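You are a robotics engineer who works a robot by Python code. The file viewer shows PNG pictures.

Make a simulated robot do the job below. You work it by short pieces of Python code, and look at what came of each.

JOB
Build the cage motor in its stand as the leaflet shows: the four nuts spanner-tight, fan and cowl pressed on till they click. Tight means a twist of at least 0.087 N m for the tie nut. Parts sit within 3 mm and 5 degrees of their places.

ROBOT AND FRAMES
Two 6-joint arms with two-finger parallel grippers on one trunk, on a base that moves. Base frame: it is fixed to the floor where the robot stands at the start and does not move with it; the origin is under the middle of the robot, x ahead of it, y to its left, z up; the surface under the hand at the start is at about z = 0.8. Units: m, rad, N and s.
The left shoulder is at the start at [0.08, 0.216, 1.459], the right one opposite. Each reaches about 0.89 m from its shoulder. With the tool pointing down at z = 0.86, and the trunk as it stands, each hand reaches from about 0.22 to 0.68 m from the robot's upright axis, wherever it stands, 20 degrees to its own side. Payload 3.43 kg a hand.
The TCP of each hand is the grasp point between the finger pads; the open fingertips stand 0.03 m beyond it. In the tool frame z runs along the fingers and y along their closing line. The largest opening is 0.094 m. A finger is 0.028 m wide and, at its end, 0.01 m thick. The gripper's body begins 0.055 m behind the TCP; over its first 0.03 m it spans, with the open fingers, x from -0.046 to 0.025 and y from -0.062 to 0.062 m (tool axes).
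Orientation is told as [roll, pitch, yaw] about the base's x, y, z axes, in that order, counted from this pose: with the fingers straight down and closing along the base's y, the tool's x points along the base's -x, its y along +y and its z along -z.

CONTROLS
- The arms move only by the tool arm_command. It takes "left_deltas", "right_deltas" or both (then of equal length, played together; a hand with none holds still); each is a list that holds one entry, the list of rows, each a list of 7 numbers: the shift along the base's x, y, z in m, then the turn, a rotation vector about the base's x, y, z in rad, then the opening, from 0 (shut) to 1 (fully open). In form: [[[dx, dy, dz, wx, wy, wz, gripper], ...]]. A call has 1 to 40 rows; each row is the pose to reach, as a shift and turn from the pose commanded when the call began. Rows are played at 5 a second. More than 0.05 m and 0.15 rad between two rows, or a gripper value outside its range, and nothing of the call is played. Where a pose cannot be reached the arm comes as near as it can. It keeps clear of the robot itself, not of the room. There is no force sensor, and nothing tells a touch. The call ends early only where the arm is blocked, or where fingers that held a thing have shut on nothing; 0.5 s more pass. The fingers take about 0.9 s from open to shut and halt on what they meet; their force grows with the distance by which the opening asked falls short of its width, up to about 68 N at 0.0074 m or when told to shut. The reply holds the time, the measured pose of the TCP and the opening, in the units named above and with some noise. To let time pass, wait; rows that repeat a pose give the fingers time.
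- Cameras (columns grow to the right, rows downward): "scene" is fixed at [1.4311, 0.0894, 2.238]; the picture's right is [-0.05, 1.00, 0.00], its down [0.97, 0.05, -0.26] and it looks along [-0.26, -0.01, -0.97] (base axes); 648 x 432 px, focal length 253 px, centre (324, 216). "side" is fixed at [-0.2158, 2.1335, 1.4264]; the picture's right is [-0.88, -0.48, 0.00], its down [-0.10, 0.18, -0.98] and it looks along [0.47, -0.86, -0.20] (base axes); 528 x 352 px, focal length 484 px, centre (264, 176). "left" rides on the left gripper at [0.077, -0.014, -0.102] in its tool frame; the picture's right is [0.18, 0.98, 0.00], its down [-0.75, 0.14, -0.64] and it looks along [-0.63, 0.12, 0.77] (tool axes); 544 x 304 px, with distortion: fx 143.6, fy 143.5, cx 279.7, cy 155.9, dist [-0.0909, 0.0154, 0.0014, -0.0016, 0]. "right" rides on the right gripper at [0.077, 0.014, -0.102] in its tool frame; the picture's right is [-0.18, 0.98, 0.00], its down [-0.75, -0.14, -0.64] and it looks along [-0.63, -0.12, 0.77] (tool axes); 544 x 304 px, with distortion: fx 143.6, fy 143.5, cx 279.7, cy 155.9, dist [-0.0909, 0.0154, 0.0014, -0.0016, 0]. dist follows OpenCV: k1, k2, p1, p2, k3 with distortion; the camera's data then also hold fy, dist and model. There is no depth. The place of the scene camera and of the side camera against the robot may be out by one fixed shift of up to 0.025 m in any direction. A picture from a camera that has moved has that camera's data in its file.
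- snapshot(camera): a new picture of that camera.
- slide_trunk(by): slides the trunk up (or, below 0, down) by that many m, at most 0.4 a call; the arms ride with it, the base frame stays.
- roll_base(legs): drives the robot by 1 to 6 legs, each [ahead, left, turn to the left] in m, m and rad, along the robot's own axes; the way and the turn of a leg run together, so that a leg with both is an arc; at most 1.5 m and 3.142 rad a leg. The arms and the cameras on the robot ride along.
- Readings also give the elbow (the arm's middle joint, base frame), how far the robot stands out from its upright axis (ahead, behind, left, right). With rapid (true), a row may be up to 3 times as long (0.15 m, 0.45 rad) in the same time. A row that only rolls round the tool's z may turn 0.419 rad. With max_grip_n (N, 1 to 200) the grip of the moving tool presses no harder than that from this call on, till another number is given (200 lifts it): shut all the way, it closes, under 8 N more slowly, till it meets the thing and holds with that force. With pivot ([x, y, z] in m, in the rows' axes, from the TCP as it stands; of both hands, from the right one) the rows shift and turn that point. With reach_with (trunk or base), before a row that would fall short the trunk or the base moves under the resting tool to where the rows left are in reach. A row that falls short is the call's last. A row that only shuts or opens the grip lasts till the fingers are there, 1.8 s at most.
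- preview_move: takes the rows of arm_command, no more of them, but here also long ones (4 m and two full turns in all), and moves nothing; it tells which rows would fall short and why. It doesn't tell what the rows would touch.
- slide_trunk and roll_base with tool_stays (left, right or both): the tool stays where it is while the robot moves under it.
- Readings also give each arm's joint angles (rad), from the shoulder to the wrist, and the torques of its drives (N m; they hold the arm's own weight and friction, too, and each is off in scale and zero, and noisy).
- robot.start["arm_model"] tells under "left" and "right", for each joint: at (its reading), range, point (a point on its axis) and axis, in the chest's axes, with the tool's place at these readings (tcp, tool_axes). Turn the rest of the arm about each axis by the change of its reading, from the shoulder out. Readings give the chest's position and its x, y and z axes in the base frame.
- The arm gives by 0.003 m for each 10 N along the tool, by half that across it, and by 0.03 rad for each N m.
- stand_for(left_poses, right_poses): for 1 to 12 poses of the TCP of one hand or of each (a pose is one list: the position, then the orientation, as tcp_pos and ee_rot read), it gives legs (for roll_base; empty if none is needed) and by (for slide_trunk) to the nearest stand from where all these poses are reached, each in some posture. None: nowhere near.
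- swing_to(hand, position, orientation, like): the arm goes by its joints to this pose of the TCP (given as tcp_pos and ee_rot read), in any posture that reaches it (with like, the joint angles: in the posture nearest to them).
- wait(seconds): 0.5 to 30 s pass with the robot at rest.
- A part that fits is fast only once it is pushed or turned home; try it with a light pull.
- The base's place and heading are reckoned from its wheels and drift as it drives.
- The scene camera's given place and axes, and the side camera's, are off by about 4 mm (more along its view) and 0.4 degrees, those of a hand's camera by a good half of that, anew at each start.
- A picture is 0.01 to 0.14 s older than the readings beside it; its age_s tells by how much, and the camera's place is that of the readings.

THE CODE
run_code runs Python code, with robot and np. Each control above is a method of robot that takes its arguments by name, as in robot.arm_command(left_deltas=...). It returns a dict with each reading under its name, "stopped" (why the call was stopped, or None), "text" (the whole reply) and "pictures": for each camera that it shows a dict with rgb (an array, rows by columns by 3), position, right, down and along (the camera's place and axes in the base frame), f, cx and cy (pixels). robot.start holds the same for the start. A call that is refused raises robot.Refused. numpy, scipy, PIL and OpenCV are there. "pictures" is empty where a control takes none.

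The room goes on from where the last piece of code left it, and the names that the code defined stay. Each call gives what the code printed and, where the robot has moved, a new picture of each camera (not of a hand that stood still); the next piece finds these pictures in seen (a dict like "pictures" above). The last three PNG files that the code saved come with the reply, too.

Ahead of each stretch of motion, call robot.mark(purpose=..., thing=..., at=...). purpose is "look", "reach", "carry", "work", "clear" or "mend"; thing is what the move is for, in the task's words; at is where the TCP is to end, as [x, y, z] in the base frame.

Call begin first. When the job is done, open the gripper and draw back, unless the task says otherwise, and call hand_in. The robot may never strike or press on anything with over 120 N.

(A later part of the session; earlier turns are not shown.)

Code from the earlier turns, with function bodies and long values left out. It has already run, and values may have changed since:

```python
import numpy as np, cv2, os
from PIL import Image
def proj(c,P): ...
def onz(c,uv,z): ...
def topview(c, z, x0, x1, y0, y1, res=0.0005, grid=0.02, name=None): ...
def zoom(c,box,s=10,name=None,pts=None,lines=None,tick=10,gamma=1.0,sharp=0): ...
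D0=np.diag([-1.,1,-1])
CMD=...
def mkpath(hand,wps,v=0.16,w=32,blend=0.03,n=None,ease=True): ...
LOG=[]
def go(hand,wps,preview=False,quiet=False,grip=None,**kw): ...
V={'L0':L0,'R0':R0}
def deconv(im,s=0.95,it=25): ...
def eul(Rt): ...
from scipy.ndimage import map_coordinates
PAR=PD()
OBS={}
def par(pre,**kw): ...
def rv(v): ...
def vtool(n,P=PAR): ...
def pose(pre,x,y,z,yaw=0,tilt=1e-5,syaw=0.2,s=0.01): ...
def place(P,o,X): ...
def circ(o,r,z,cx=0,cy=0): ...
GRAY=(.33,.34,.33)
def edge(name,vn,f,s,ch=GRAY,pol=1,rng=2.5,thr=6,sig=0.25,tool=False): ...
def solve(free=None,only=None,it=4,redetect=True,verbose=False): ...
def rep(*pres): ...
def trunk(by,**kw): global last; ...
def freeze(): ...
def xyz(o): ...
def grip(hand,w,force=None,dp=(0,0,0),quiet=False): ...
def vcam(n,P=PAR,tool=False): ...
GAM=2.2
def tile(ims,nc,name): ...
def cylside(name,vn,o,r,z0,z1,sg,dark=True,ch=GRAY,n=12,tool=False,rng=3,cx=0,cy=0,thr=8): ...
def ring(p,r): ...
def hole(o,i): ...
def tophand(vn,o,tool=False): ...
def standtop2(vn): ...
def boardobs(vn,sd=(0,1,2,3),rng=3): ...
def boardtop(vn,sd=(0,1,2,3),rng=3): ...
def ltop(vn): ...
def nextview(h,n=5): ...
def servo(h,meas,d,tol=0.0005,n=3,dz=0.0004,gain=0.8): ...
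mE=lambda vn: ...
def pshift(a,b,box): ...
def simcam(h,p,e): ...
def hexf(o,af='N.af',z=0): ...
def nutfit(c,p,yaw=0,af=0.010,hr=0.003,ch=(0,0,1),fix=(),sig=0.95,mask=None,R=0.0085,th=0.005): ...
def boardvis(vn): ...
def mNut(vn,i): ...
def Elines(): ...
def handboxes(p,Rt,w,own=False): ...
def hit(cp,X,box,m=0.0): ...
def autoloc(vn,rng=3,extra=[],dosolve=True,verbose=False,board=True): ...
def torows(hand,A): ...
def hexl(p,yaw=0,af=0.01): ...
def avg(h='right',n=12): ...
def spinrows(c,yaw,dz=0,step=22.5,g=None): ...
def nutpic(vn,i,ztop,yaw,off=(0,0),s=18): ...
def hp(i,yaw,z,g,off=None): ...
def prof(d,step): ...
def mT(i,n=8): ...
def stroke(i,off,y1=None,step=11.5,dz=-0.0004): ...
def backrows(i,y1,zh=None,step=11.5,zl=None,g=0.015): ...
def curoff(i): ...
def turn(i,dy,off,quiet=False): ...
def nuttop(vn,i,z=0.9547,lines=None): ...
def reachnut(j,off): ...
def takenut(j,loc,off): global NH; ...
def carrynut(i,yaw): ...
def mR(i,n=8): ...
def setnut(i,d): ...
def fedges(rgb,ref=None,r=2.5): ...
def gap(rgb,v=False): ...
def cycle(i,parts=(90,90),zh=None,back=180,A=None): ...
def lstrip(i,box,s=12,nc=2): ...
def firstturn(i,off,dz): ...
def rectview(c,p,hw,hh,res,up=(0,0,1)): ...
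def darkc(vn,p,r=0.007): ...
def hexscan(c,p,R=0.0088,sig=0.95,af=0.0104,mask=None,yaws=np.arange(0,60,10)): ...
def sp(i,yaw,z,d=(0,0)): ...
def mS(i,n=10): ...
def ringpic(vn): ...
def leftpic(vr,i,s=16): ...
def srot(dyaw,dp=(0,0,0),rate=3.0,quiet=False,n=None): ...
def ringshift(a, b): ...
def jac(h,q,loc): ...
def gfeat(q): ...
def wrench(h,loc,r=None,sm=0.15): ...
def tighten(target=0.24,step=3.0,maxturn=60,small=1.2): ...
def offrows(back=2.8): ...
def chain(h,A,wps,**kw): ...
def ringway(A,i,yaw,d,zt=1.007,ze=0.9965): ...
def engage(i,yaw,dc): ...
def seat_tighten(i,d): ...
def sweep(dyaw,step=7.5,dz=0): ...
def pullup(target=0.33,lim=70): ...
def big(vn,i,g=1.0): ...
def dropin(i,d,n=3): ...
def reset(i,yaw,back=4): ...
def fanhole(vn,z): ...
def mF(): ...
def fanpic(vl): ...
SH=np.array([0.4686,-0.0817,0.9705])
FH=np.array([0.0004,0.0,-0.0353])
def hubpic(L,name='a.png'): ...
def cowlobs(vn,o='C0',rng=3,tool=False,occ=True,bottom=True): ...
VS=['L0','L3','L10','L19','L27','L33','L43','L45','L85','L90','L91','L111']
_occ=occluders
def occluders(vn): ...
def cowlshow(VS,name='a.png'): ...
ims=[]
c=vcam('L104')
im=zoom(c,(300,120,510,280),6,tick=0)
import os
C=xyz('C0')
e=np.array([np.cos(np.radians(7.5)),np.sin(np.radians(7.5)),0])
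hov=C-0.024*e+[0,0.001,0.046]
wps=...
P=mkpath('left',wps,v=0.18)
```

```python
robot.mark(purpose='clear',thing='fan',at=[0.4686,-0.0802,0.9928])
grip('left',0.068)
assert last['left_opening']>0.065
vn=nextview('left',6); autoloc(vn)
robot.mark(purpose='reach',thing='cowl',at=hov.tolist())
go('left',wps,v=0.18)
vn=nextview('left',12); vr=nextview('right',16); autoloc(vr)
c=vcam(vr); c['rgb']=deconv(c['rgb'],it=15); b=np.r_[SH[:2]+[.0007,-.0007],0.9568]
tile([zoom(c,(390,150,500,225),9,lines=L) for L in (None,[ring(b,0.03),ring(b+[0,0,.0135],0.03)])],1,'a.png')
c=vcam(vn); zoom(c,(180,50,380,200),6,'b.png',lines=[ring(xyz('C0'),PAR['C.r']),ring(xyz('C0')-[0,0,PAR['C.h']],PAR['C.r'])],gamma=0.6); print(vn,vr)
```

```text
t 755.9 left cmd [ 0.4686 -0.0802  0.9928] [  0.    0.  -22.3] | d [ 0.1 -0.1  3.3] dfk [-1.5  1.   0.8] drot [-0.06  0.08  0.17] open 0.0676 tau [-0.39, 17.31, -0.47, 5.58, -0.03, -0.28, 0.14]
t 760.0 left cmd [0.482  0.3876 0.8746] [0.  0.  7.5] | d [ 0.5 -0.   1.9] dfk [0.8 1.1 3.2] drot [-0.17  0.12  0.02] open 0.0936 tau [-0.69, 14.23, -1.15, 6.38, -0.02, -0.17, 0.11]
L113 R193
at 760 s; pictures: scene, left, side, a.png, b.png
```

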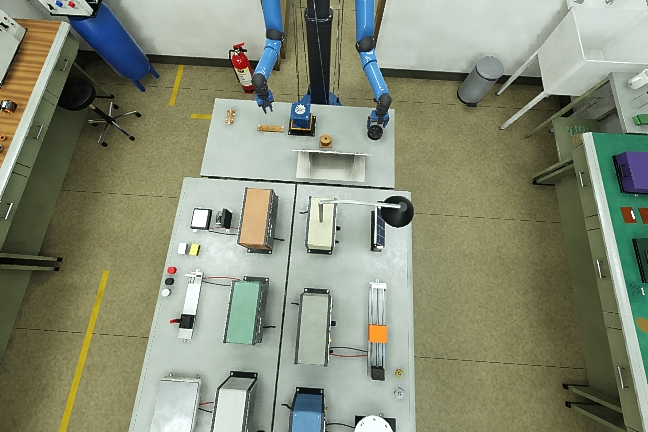

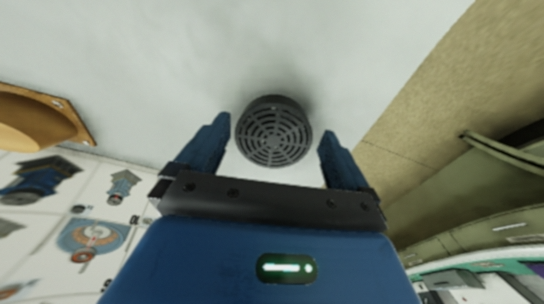

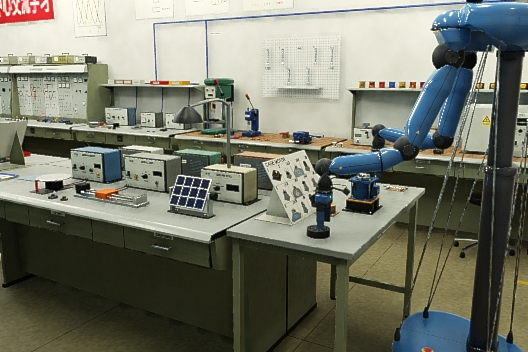

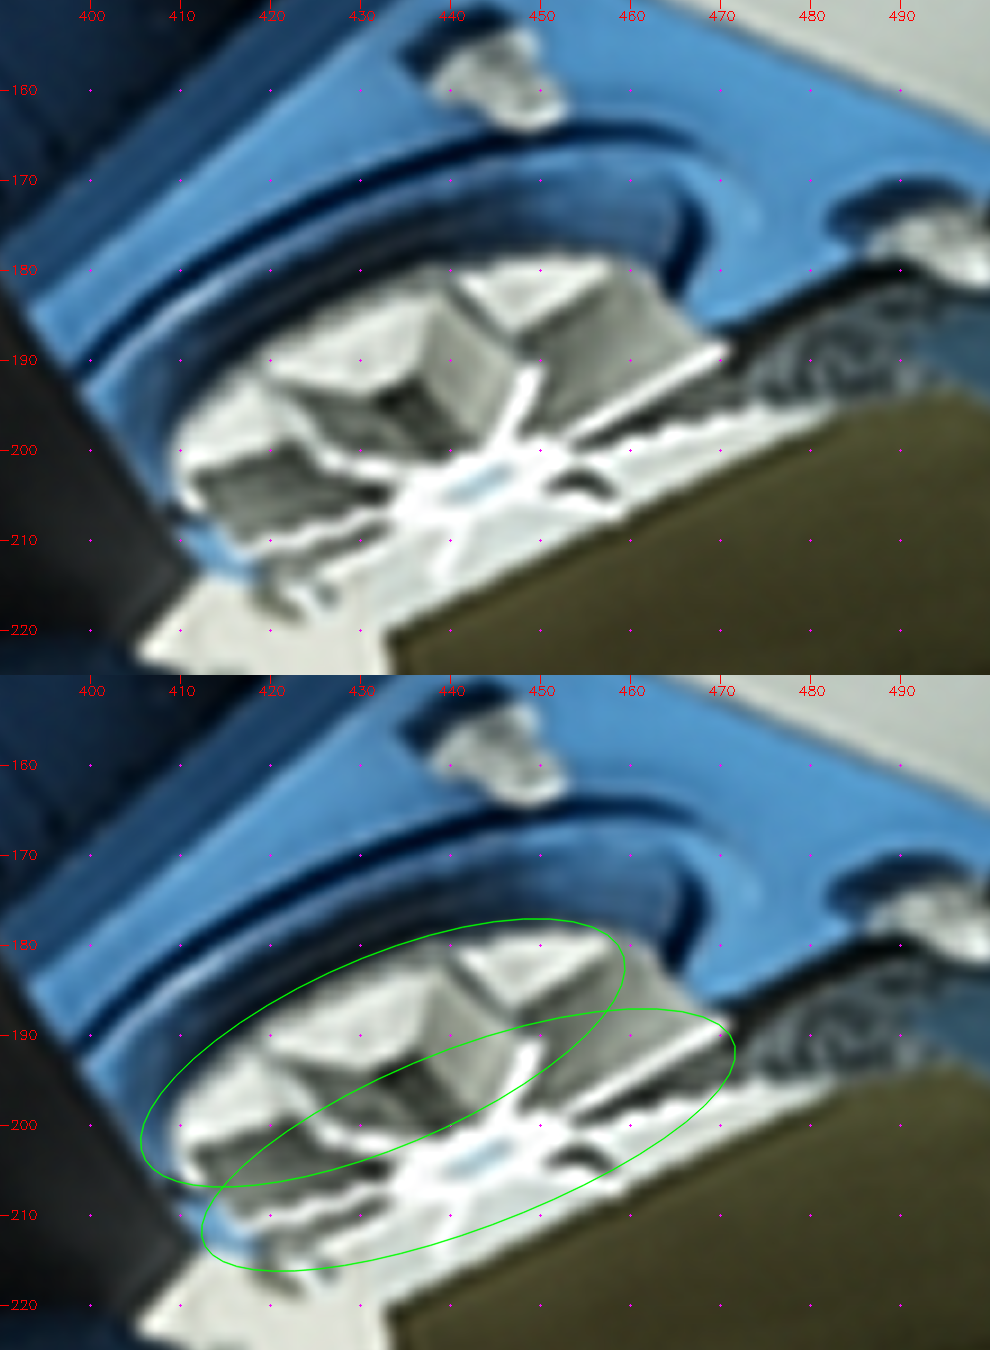

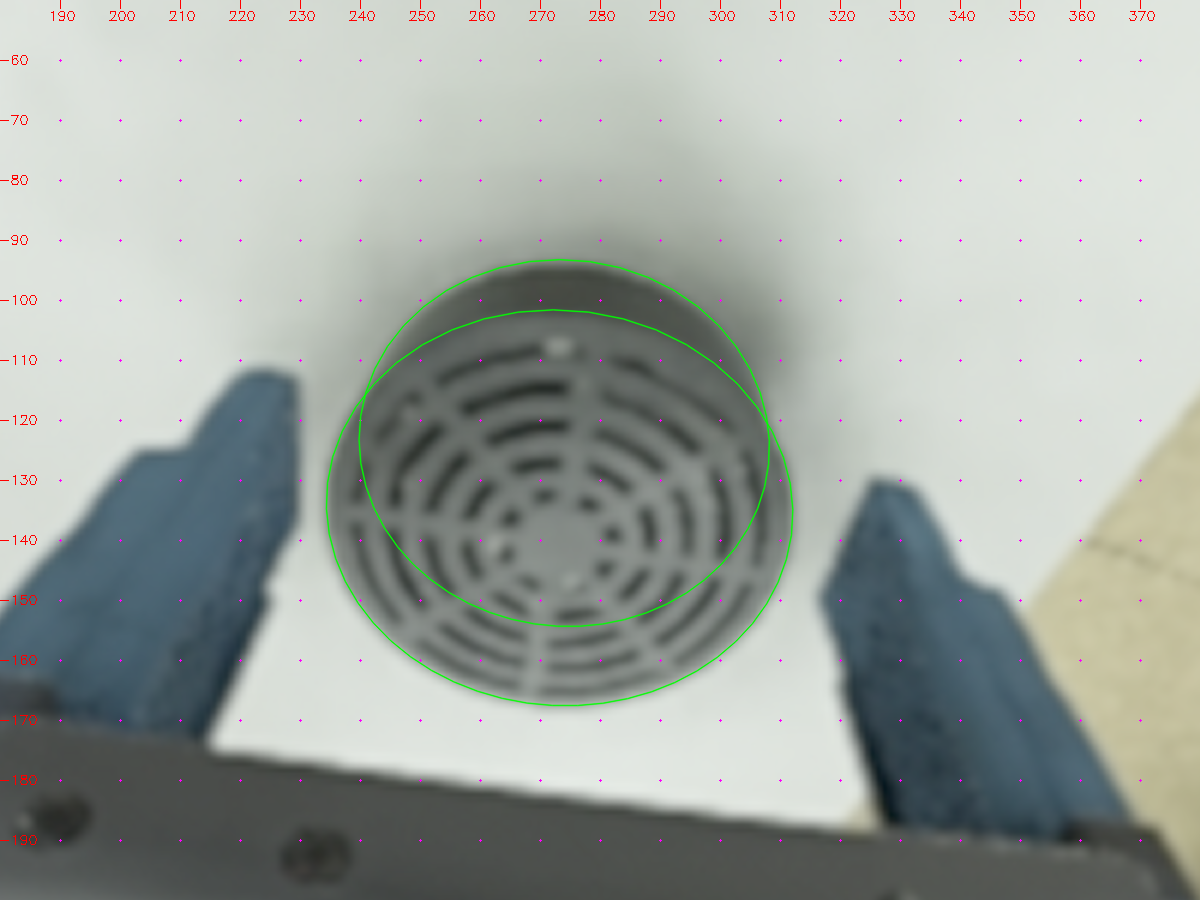

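```python
cowlobs('L113',rng=2.5)
solve(free=['C0.','C.','vL113.','vL90.','vL91.'],only=[':C0','L90:','L91:'],it=5,verbose=['L113']); freeze(); rep('C0','C','vL113')
def inH(vn,X):
    p,Rt=vtool(vn); return (Rt@D0).T@(np.array(X)-p)
print((inH('L113',xyz('C0'))*1000).round(2))
c=vcam('L113'); C=xyz('C0')
o=OBS['L113:C0far']; X=np.array([onz(c,u,C[2]) for u in o['uv']])-C; print(np.c_[np.degrees(np.arctan2(X[:,1],X[:,0])),np.hypot(X[:,0],X[:,1])*1000].round(1).T)
c['rgb']=deconv(c['rgb'],it=15); im=topview(c,C[2],C[0]-.055,C[0]+.055,C[1]-.055,C[1]+.055,0.00012,0); Image.fromarray((255*(np.array(im)/255.)**0.6).astype(np.uint8)).save('a.png')
cH=vcam('L113',tool='H'); cH['rgb']=c['rgb']; w=0.0468
L=[[(-.014,s*w,0),(-.014,s*w,-.03),(.014,s*w,-.03),(.014,s*w,0)] for s in (1,-1)]
zoom(cH,(195,90,355,190),8,'b.png',lines=L,gamma=0.6)
```

```text
L113:C0far n24 0.26; L113:C0near n15 0.60; L113:C0bot n25 0.27
C0 x=505.48(0.06) y=389.39(0.11) z=828.65(0.08)
C r=47.12(0.03) h=30.05(0.06)
vL113 x=-0.42(0.12) y=-0.43(0.15) z=-1.70(0.23) a=0.04(0.07) b=-0.09(0.06) c=-0.00(0.07)
[ 22.56  -0.58 -46.71]
[[-101.4  -71.7  -65.8  -59.9  -53.9  -48.1  -42.2  -36.3  -30.4   46.6   52.5   58.4   64.3   70.2   76.1   82.    87.9   93.7   99.7  105.5  111.5  117.4
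   123.3  129.2]
 [  47.7   47.4   47.4   47.4   47.4   47.2   47.    47.    47.    46.6   46.7   46.9   46.8   46.8   47.    47.2   47.1   47.3   47.1   47.6   47.5   47.4
    47.6   47.8]]
at 760 s; pictures: a.png, b.png
```

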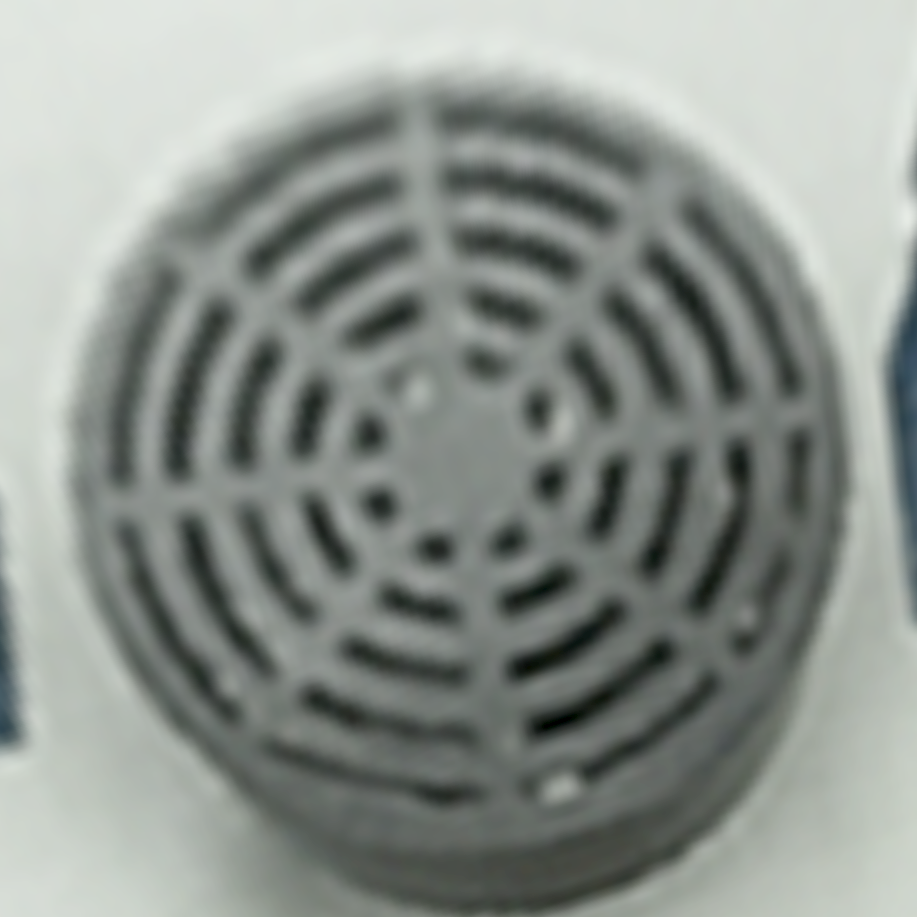

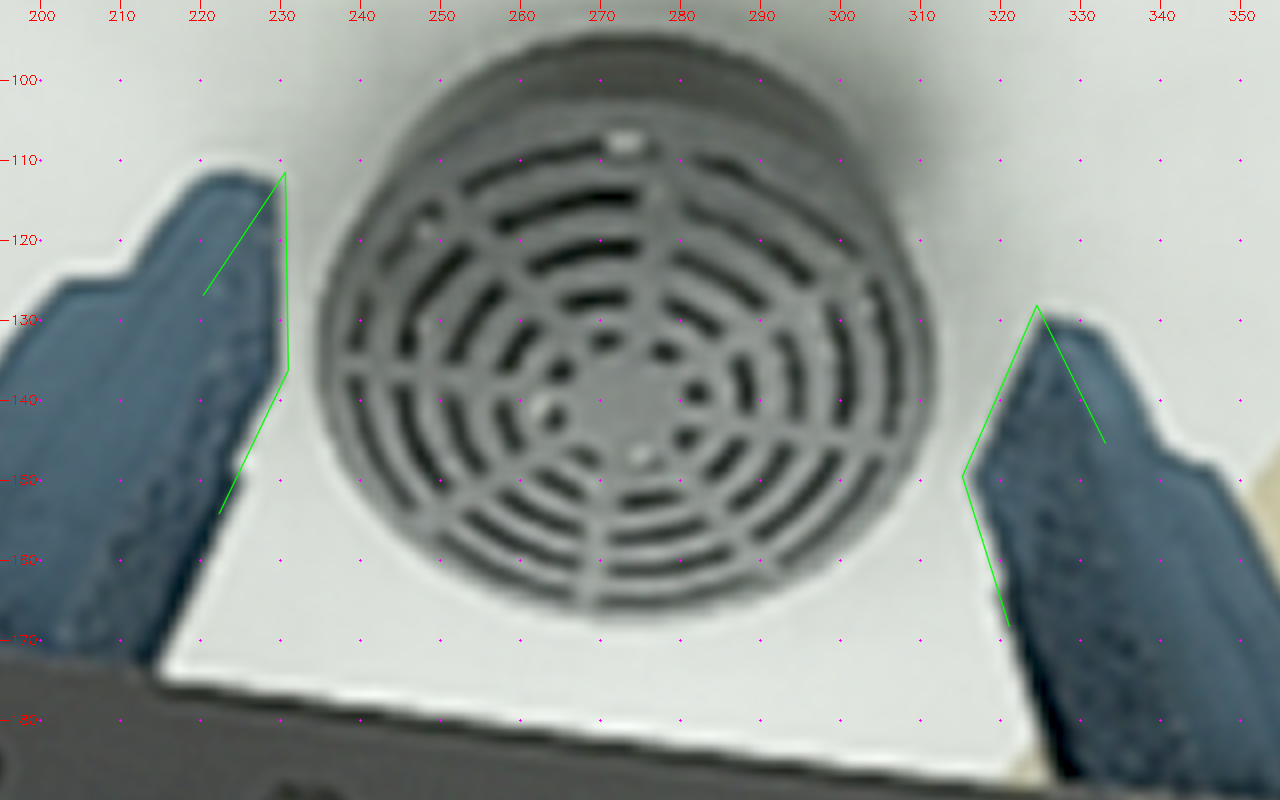

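```python
ey=np.array([-e[1],e[0],0]); p0=CMD['left']['p'].copy()
pA=p0-0.006*e-0.0005*ey+[0,0,-0.013]; pB=p0-0.006*e-0.0005*ey+[0,0,-0.030]; pC=p0+0.007*e-0.0005*ey+[0,0,-0.0345]
robot.mark(purpose='reach',thing='cowl',at=pC.tolist())
go('left',[(pA,None,0.094),(pB,None,0.094),(pC,None,0.094)],v=0.03,blend=0.006)
vn=nextview('left',12)
def cowlH(vn,init,o='CH',tilt=1e-5,sz=0.001):
    pose(o,*init,0,tilt=tilt,syaw=1e-5); par(o,z=(init[2],sz))
    for rng in (5,2.5):
        cowlobs(vn,o,rng,tool='H'); solve(free=[o+'.'],only=[vn+':'+o],it=4,verbose=(rng<3))
    freeze(); rep(o)
    c=vcam(vn,tool='H'); s=np.linspace(0,1,80)
    tile([zoom(c,(195,70,355,195),6,lines=L,gamma=0.6) for L in (None,[circ(o,'C.r',0)(PAR,s),circ(o,'C.r',-PAR['C.h'])(PAR,s)])],2,'a.png')
    for k in [k for k in OBS if k.startswith(vn+':'+o)]: OBS.pop(k)
x=inH(vn,xyz('C0')); print(vn,(x*1000).round(2)); cowlH(vn,x); print(wrench('left',FH).round(2))
```

```text
t 762.6 left cmd [0.489  0.3881 0.8401] [0.  0.  7.5] | d [-0.7 -0.6  2.2] dfk [-0.3 -0.1  3. ] drot [-0.22  0.22 -0.08] open 0.0938 tau [-0.29, 14.82, -0.66, 4.83, 0.1, -0.11, 0.13]
L114 [ 16.31   0.25 -13.71]
L114:CHfar n0 0.00; L114:CHnear n10 0.44; L114:CHbot n18 0.19
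CH x=20.68(0.27) y=0.28(0.17) z=-12.09(0.71)
[-0.27 -0.23  0.16 -0.1   0.19  0.01]
at 763 s; pictures: scene, left, side, a.png
```

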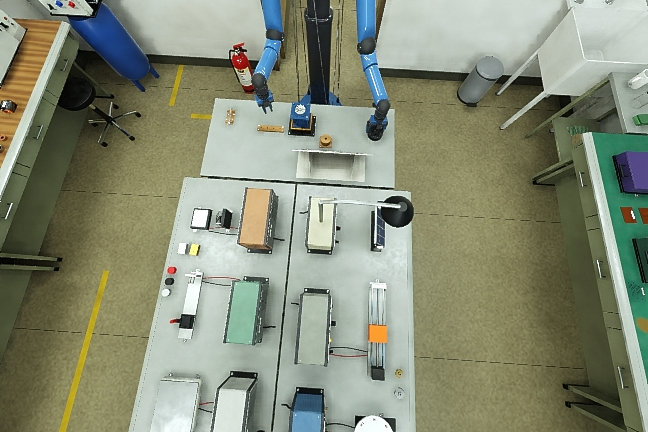

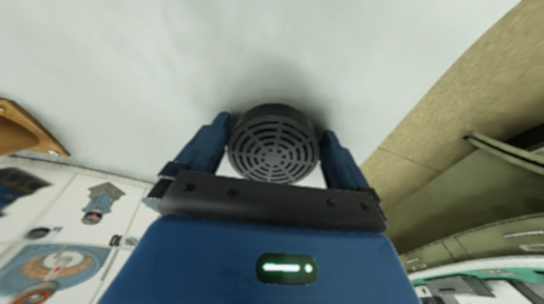

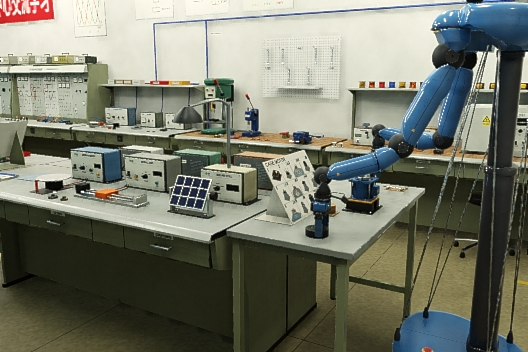

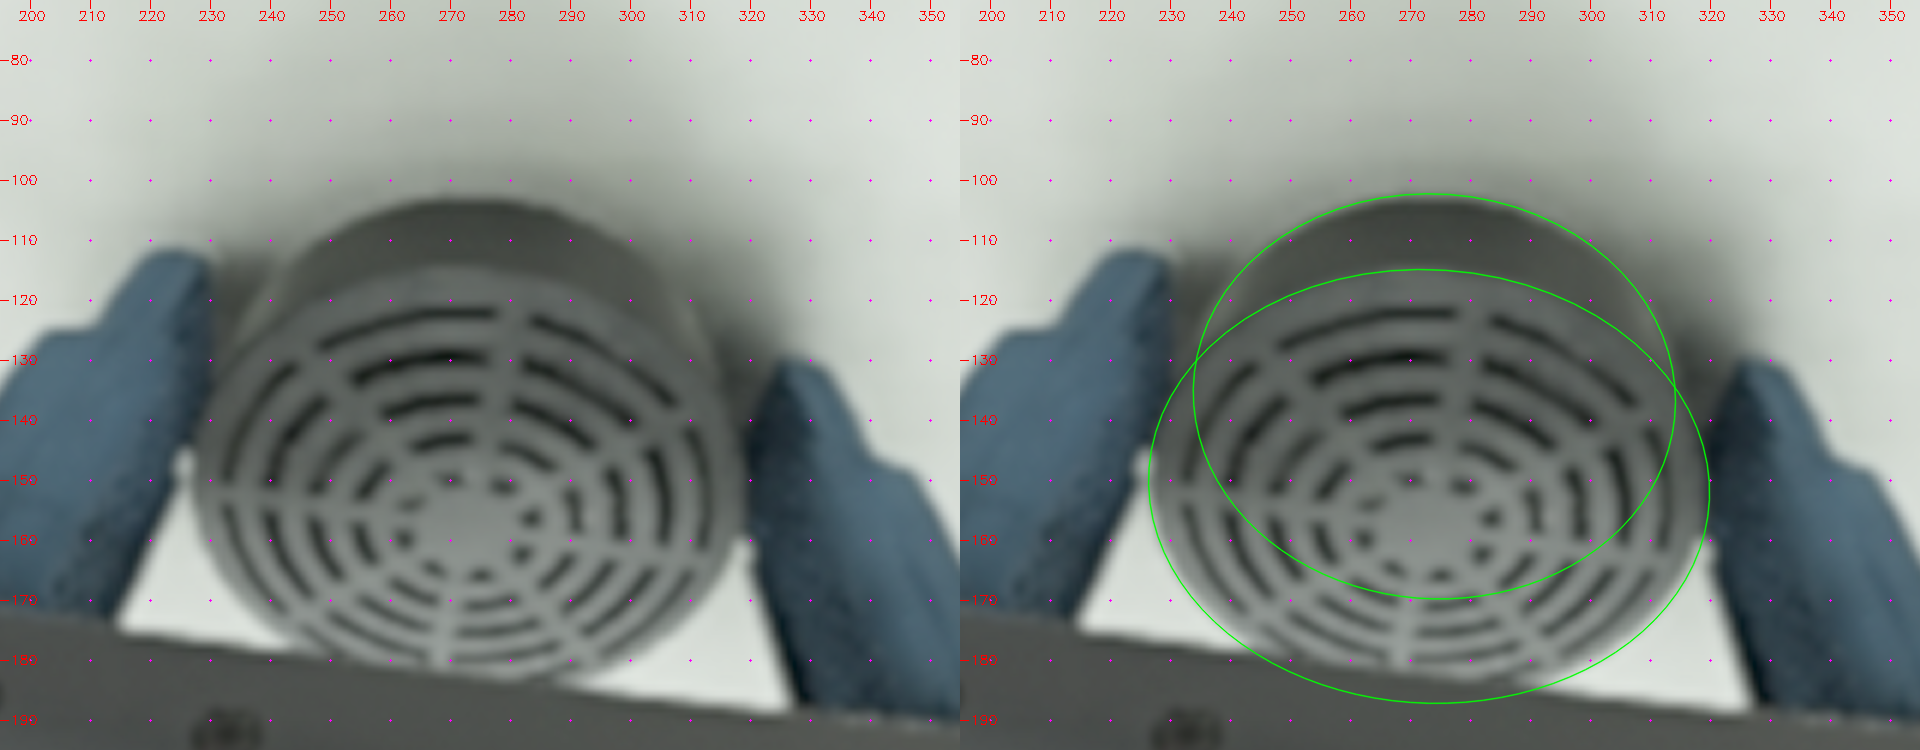

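```python
grip('left',0,force=25)
vn=nextview('left',12); cowlH(vn,(0.020,0,-0.0135)); print(wrench('left',FH).round(2))
```

```text
t 763.7 left cmd [0.489  0.3881 0.8401] [0.  0.  7.5] | d [-0.8 -0.6  2.1] dfk [-0.5  0.2  3.1] drot [-0.11  0.26 -0.11] open 0.0926 tau [-0.57, 15.2, -0.61, 5.18, 0.22, -0.06, 0.06]
L115:CHnear n15 0.45; L115:CHbot n19 0.18
CH x=20.59(0.26) y=0.06(0.14) z=-11.67(0.66)
[ 0.08 -0.68  0.91 -0.1   0.17 -0.05]
at 764 s; pictures: scene, side, a.png
```

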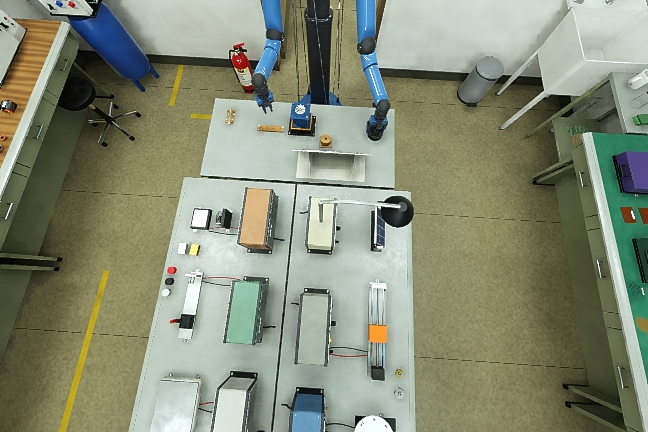

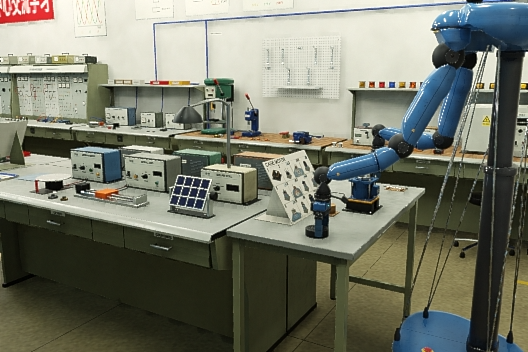

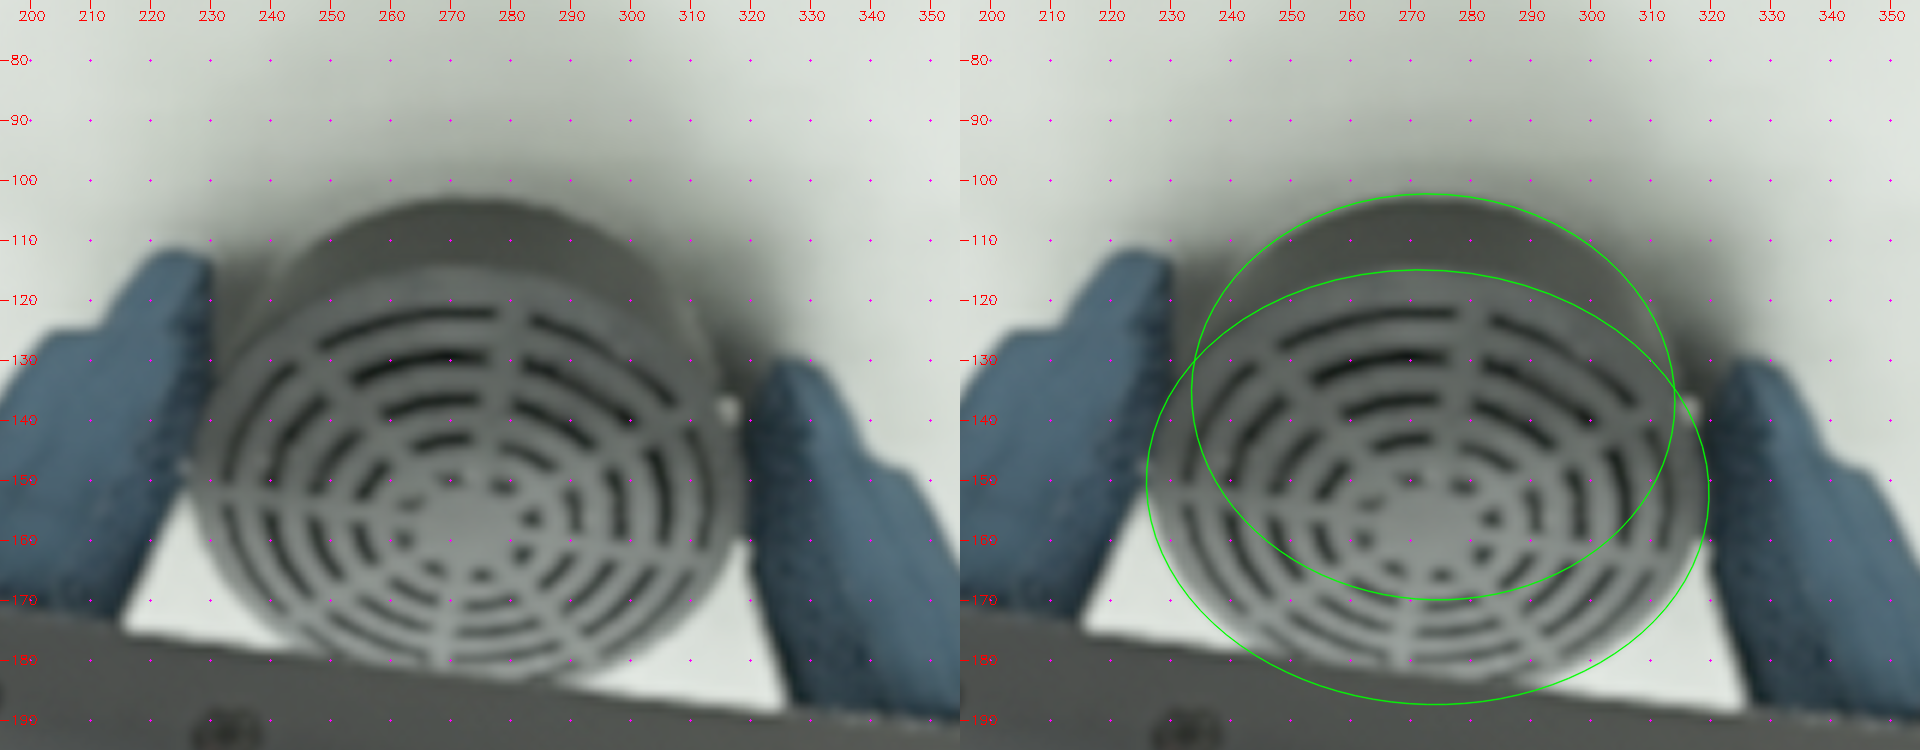

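```python
p1=CMD['left']['p']+[0,-0.004,0.035]
robot.mark(purpose='carry',thing='cowl',at=[0.449,-0.08,1.02])
go('left',[(p1,None,None)],v=0.07)
vn=nextview('left',12); cowlH(vn,(0.020,0,-0.0135)); print(wrench('left',FH).round(2))
def slip(v0,v1,X0=(0.02,0,-0.0135)):
    from scipy.optimize import least_squares
    from scipy.ndimage import gaussian_filter
    c0=vcam(v0,tool='H'); c1=vcam(v1,tool='H')
    def hp(c):
        g=np.log(c['rgb'].mean(2)+8.); return gaussian_filter(g,0.7)-gaussian_filter(g,2.5)
    a,b=hp(c0),hp(c1); X,Y=np.meshgrid(*[np.arange(-.04,.0401,.001)]*2); k=(np.hypot(X,Y)<0.039)&(X<0.028); Q=np.c_[X[k],Y[k],0*X[k]]
    u=proj(c0,Q+X0); A=map_coordinates(a,[u[:,1],u[:,0]],order=1); A=(A-A.mean())/A.std()
    def f(x):
        u=proj(c1,Q@rv(np.radians(x[3:])).T+X0+x[:3]/1000); B=map_coordinates(b,[u[:,1],u[:,0]],order=1); return (B-B.mean())/B.std()-A
    r=least_squares(f,np.zeros(6)+0.01,diff_step=None,x_scale=1,loss='soft_l1',f_scale=0.4,jac=lambda x:np.stack([(f(x+0.05*d)-f(x-0.05*d))/0.1 for d in np.eye(6)],1))
    return r.x.round(2),round(float(np.std(r.fun)),2)
print(slip('L114','L115'),slip('L115',vn))
```

```text
t 765.2 left cmd [0.489  0.3841 0.8751] [0.  0.  7.5] | d [ 1.4 -0.3  0.9] dfk [-1.1  0.6  2.1] drot [-0.12  0.27  0.  ] open 0.0926 tau [0.09, 14.35, -0.73, 6.6, 0.12, -0.23, 0.1]
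L116:CHfar n1 0.10; L116:CHnear n2 0.28; L116:CHbot n28 0.14
CH x=20.82(0.16) y=0.10(0.13) z=-12.61(0.45)
[-1.19 -0.25  2.78 -0.09 -0.02  0.  ]
(array([-0.08, -0.  ,  0.1 , -0.02,  0.04, -0.03]), 0.08) (array([ 2.64,  0.71, -1.23, -1.26,  2.17, -0.62]), 1.1)
at 765 s; pictures: scene, left, side, a.png
```

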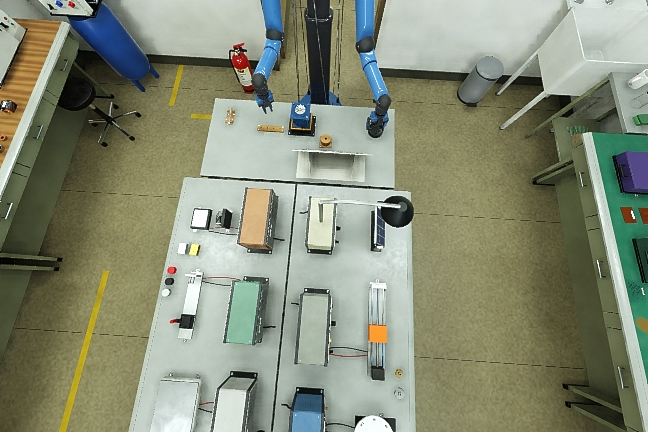

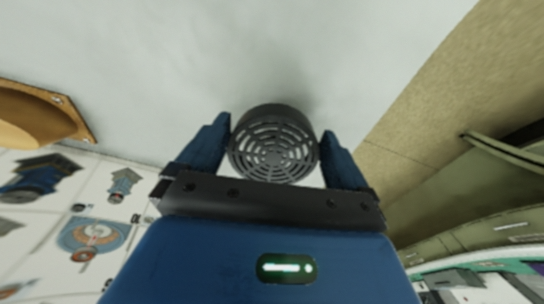

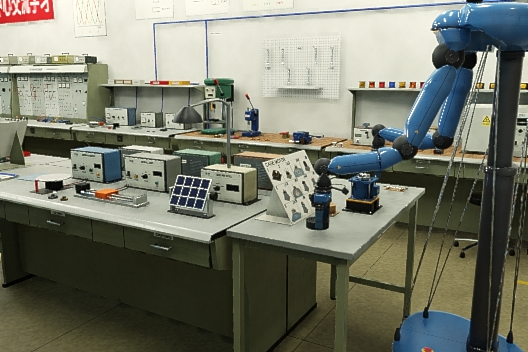

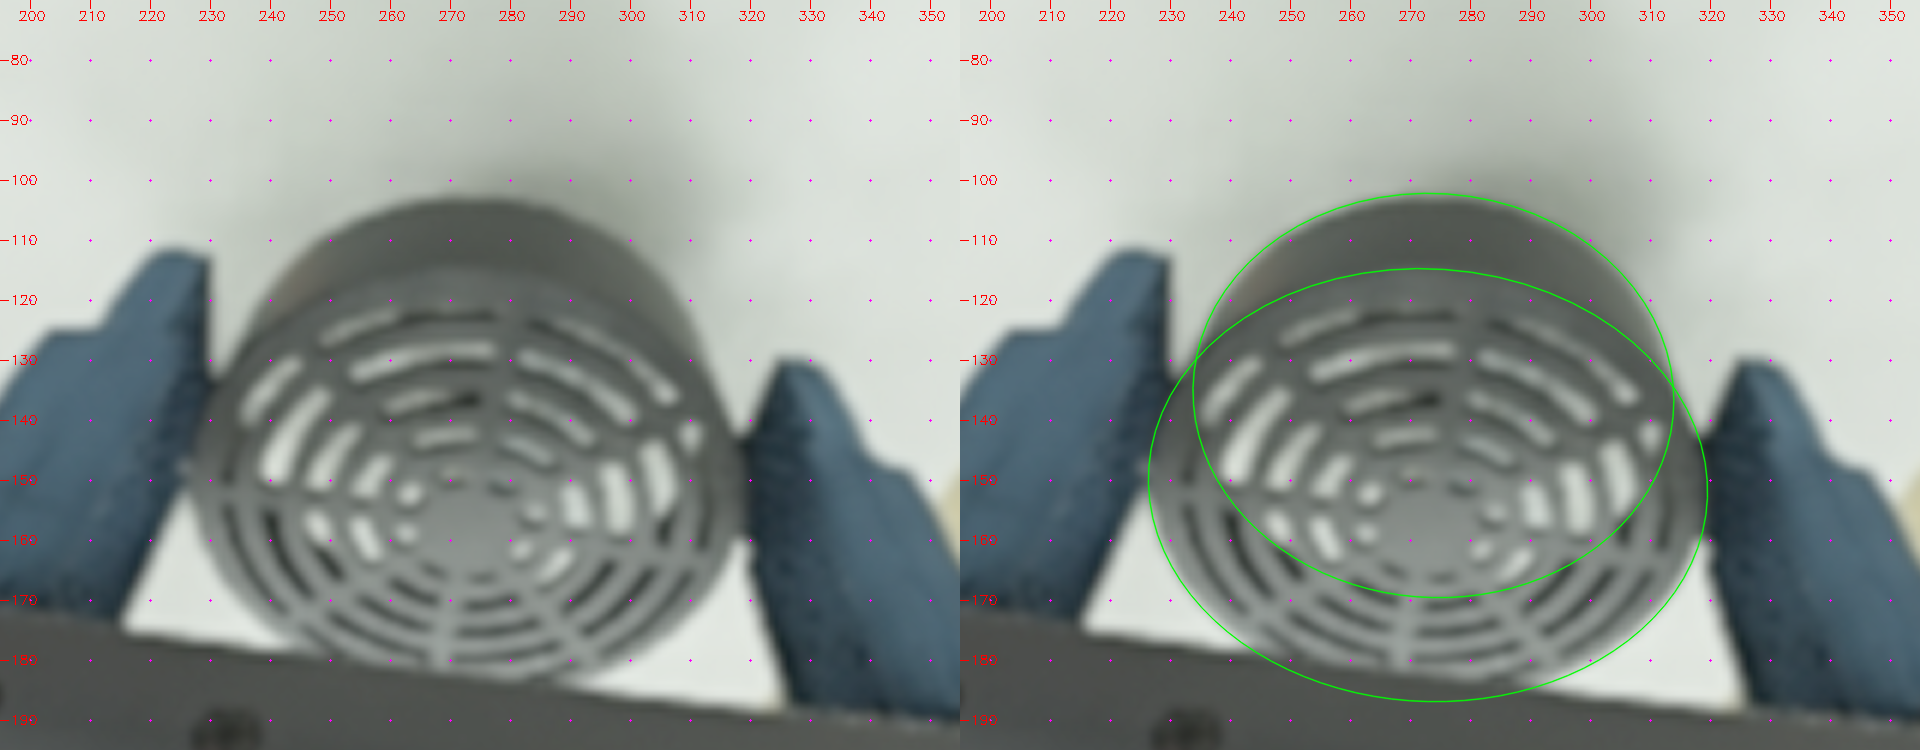

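```python
def cowlH2(vn,free=(),tilt=1e-5,rng=2.5,show=True,use=('far','near','bot','side')):
    o='CH'; pose(o,0.0205,0,-0.0128,0,tilt=tilt,syaw=1e-5); par(o,z=(-0.0128,0.001))
    D=lambda a,b,n:np.linspace(a,b,n)/360
    if 'far' in use: edge(o+'far',vn,circ(o,'C.r',0),np.r_[D(-80,-42,12),D(22,76,16)],GRAY,-1,rng,6,tool='H')
    if 'near' in use: edge(o+'near',vn,circ(o,'C.r',0),D(150,215,20),GRAY,1,rng,1.0,tool='H',sig=0.4)
    if 'bot' in use: edge(o+'bot',vn,circ(o,'C.r',lambda P:-P['C.h']),D(135,242,30),GRAY,-1,rng,6,tool='H')
    if 'side' in use:
        for sg in (1,-1): cylside(o+'s%d'%sg,vn,o,'C.r',-0.027,-0.014,sg,tool='H')
    solve(free=[o+'.']+list(free),only=[vn+':'+o],it=5,verbose=True); rep(o,'C')
    c=vcam(vn,tool='H'); s=np.linspace(0,1,80)
    if show: tile([zoom(c,(195,70,355,195),6,lines=L,gamma=0.6) for L in (None,[circ(o,'C.r',0)(PAR,s),circ(o,'C.r',-PAR['C.h'])(PAR,s)])],2,'a.png')
    for k in [k for k in OBS if k.startswith(vn+':'+o)]: OBS.pop(k)
    print('bottom centre',(place(PAR,o,np.array([[0,0,-PAR['C.h']]]))[0]*1000).round(2))
par('C',r=(0.0471,0.0003),h=(0.0295,0.001))
cowlH2('L116'); cowlH2('L115',free=['C.'],use=('far','near','bot')); cowlH2('L116',free=['C.'],tilt=0.02); cowlH2('L116',free=['C.'])
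print(GAM, vtool('L115')[0], eul(vtool('L115')[1])); rep('S0','S','D0')
```

```text
L116:CHfar n23 0.33; L116:CHnear n16 0.98; L116:CHbot n30 0.14; L116:CHs1 n12 0.14; L116:CHs-1 n12 0.12
CH x=20.65(0.07) y=0.00(0.05) z=-12.63(0.13)
C r=47.10(0.03) h=29.50(0.06)
bottom centre [ 20.65   0.   -42.13]
L115:CHfar n23 0.33; L115:CHnear n19 0.41; L115:CHbot n21 0.14
CH x=21.09(0.50) y=-0.09(0.11) z=-12.90(0.58)
C r=46.99(0.24) h=30.97(0.39)
bottom centre [ 21.09  -0.09 -43.87]
L116:CHfar n23 0.21; L116:CHnear n16 0.53; L116:CHbot n30 0.13; L116:CHs1 n12 0.06; L116:CHs-1 n12 0.05
CH x=20.99(0.50) y=0.07(0.13) z=-12.56(0.58) a=-0.19(0.27) b=1.27(0.17)
C r=47.15(0.24) h=29.48(0.33)
bottom centre [ 20.34  -0.03 -42.03]
L116:CHfar n23 0.33; L116:CHnear n16 0.95; L116:CHbot n30 0.14; L116:CHs1 n12 0.15; L116:CHs-1 n12 0.13
CH x=20.71(0.49) y=0.01(0.08) z=-12.67(0.58)
C r=47.12(0.24) h=29.66(0.35)
bottom centre [ 20.71   0.01 -42.33]
2.2 [0.4892 0.3873 0.8425] [-0.06    0.2682  7.4096]
S0 x=468.18(0.18) y=-80.84(0.12) z=855.43(0.33) c=-1.25(0.03)
S ho=62.35(0.04) hi=57.24(0.04) rt=4.42(0.09) px=75.43(0.06) py=85.54(0.11) pz=-50.15(0.25) pt=3.94(0.47)
D0 x=504.14(0.21) y=-281.95(0.18) z=811.01(0.39) c=-1.15(0.05)
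at 765 s; pictures: a.png
```

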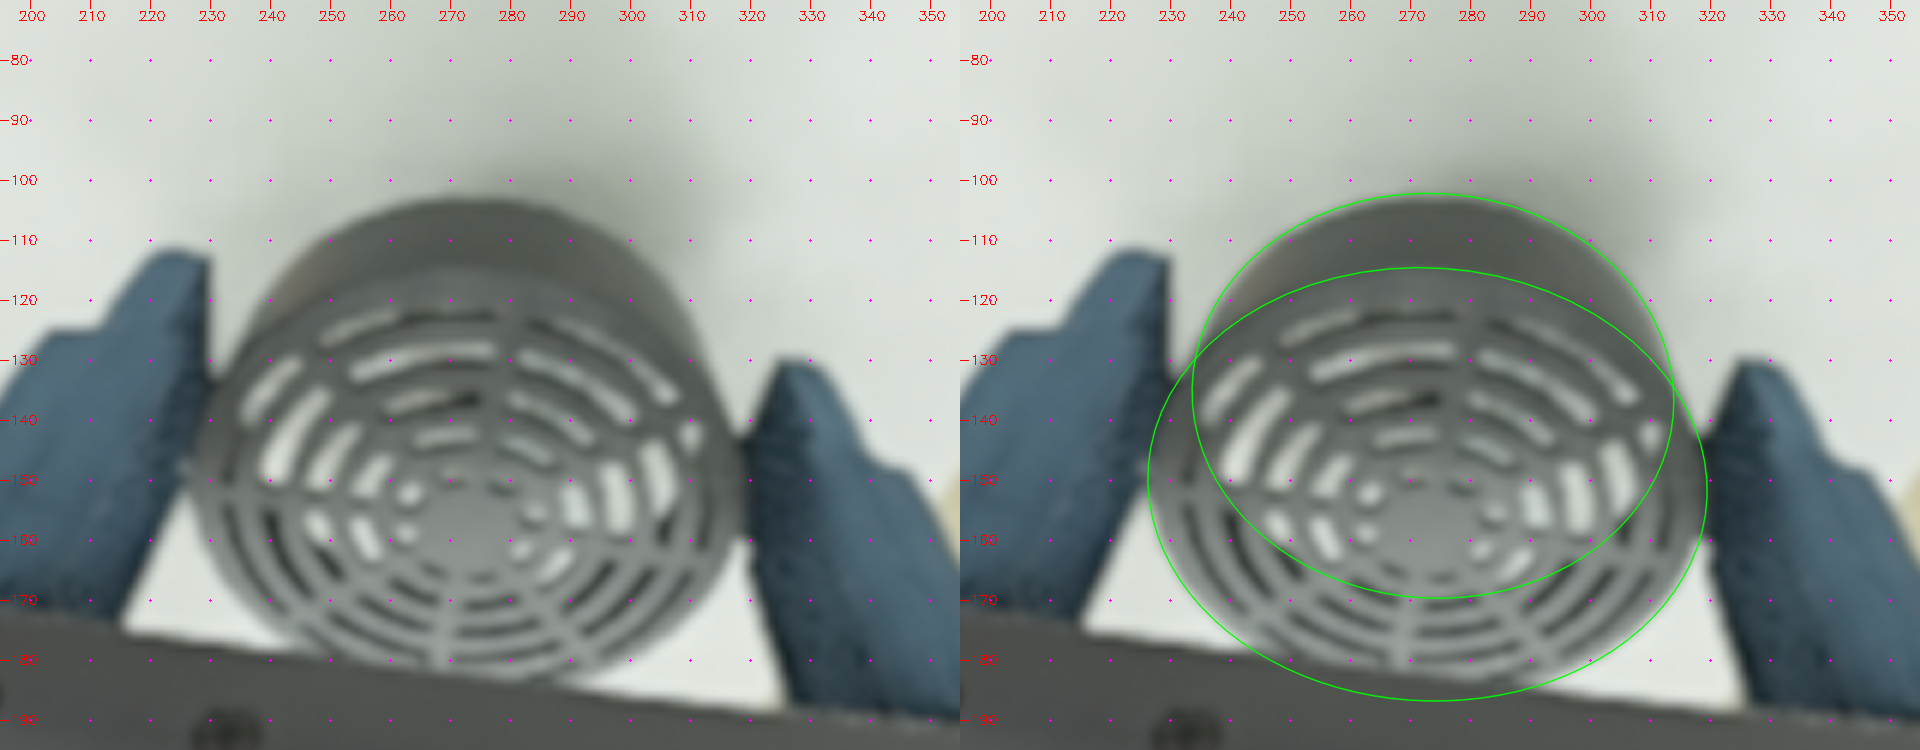

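```python
CHB=np.array([0.0206,0,-0.0422]); CT=np.array([0.4685,-0.0818,0.9499])
def cowlboxes(vl):
    p,Rt=vtool(vl); R=Rt@D0; b=p+R@CHB
    return [(b,R@rv([0,0,a]),np.array([-.046,-.012,0]),np.array([.046,.012,.03])) for a in np.arange(6)*np.pi/6]
def mC():
    vn=nextview('left',10); autoloc(vn,extra=cowlboxes(vn)); p,Rt=vtool(vn); d=p+Rt@D0@CHB-CT
    print(vn,'cowl bottom - seat',(d*1000).round(2),'tcp-cmd',((p-CMD['left']['p'])*1000).round(2),'tool',eul(Rt).round(2),'W',wrench('left',CHB).round(2),'open',last['left_opening']); return vn,d
def cowlpic(vl):
    vr=nextview('right',16); autoloc(vr,extra=cowlboxes(vl)); p,Rt=vtool(vl); b=p+Rt@D0@CHB; c=vcam(vr); c['rgb']=deconv(c['rgb'],it=15)
    LL=[ring(b,0.0471),ring(CT,0.044)]
    tile([zoom(c,(385,140,525,225),8,lines=L,gamma=0.7) for L in (None,LL)],1,'b.png')
    c=vcam(vl); c['rgb']=deconv(c['rgb'],it=15)
    tile([zoom(c,(195,70,355,190),6,lines=L,gamma=0.7) for L in (None,LL)],1,'a.png'); return vr
robot.mark(purpose='carry',thing='cowl',at=[0.4475,-0.0788,0.991])
go('left',[((0.462,0.12,1.04),(0,0,1),None),((0.4475,-0.0788,1.04),(0,0,-1.3),None),((0.4475,-0.0788,1.002),None,None)],v=0.15)
vn,d=mC(); cowlH2(vn,show=False,use=('far','bot')); vr=cowlpic(vn)
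```

```text
t 769.7 left cmd [ 0.4475 -0.0788  1.002 ] [ 0.   0.  -1.3] | d [-1.   0.1  0.8] dfk [-1.2  0.2  2.1] drot [0.2  0.06 0.12] open 0.0926 tau [-0.67, 15.42, -0.74, 6.49, 0.16, -0.11, 0.08]
L117 cowl bottom - seat [-1.07  1.5  11.8 ] tcp-cmd [-0.59 -1.28  1.95] tool [ 0.29  0.12 -1.19] W [-1.07 -0.57  0.52  0.07 -0.11  0.03] open 0.0926
L117:CHfar n18 0.16; L117:CHbot n0 0.00
CH x=19.80(0.99) y=-0.07(0.11) z=-12.33(0.62)
C r=47.12(0.24) h=29.66(0.35)
bottom centre [ 19.8   -0.07 -41.99]
at 770 s; pictures: scene, left, side, b.png, a.png
```

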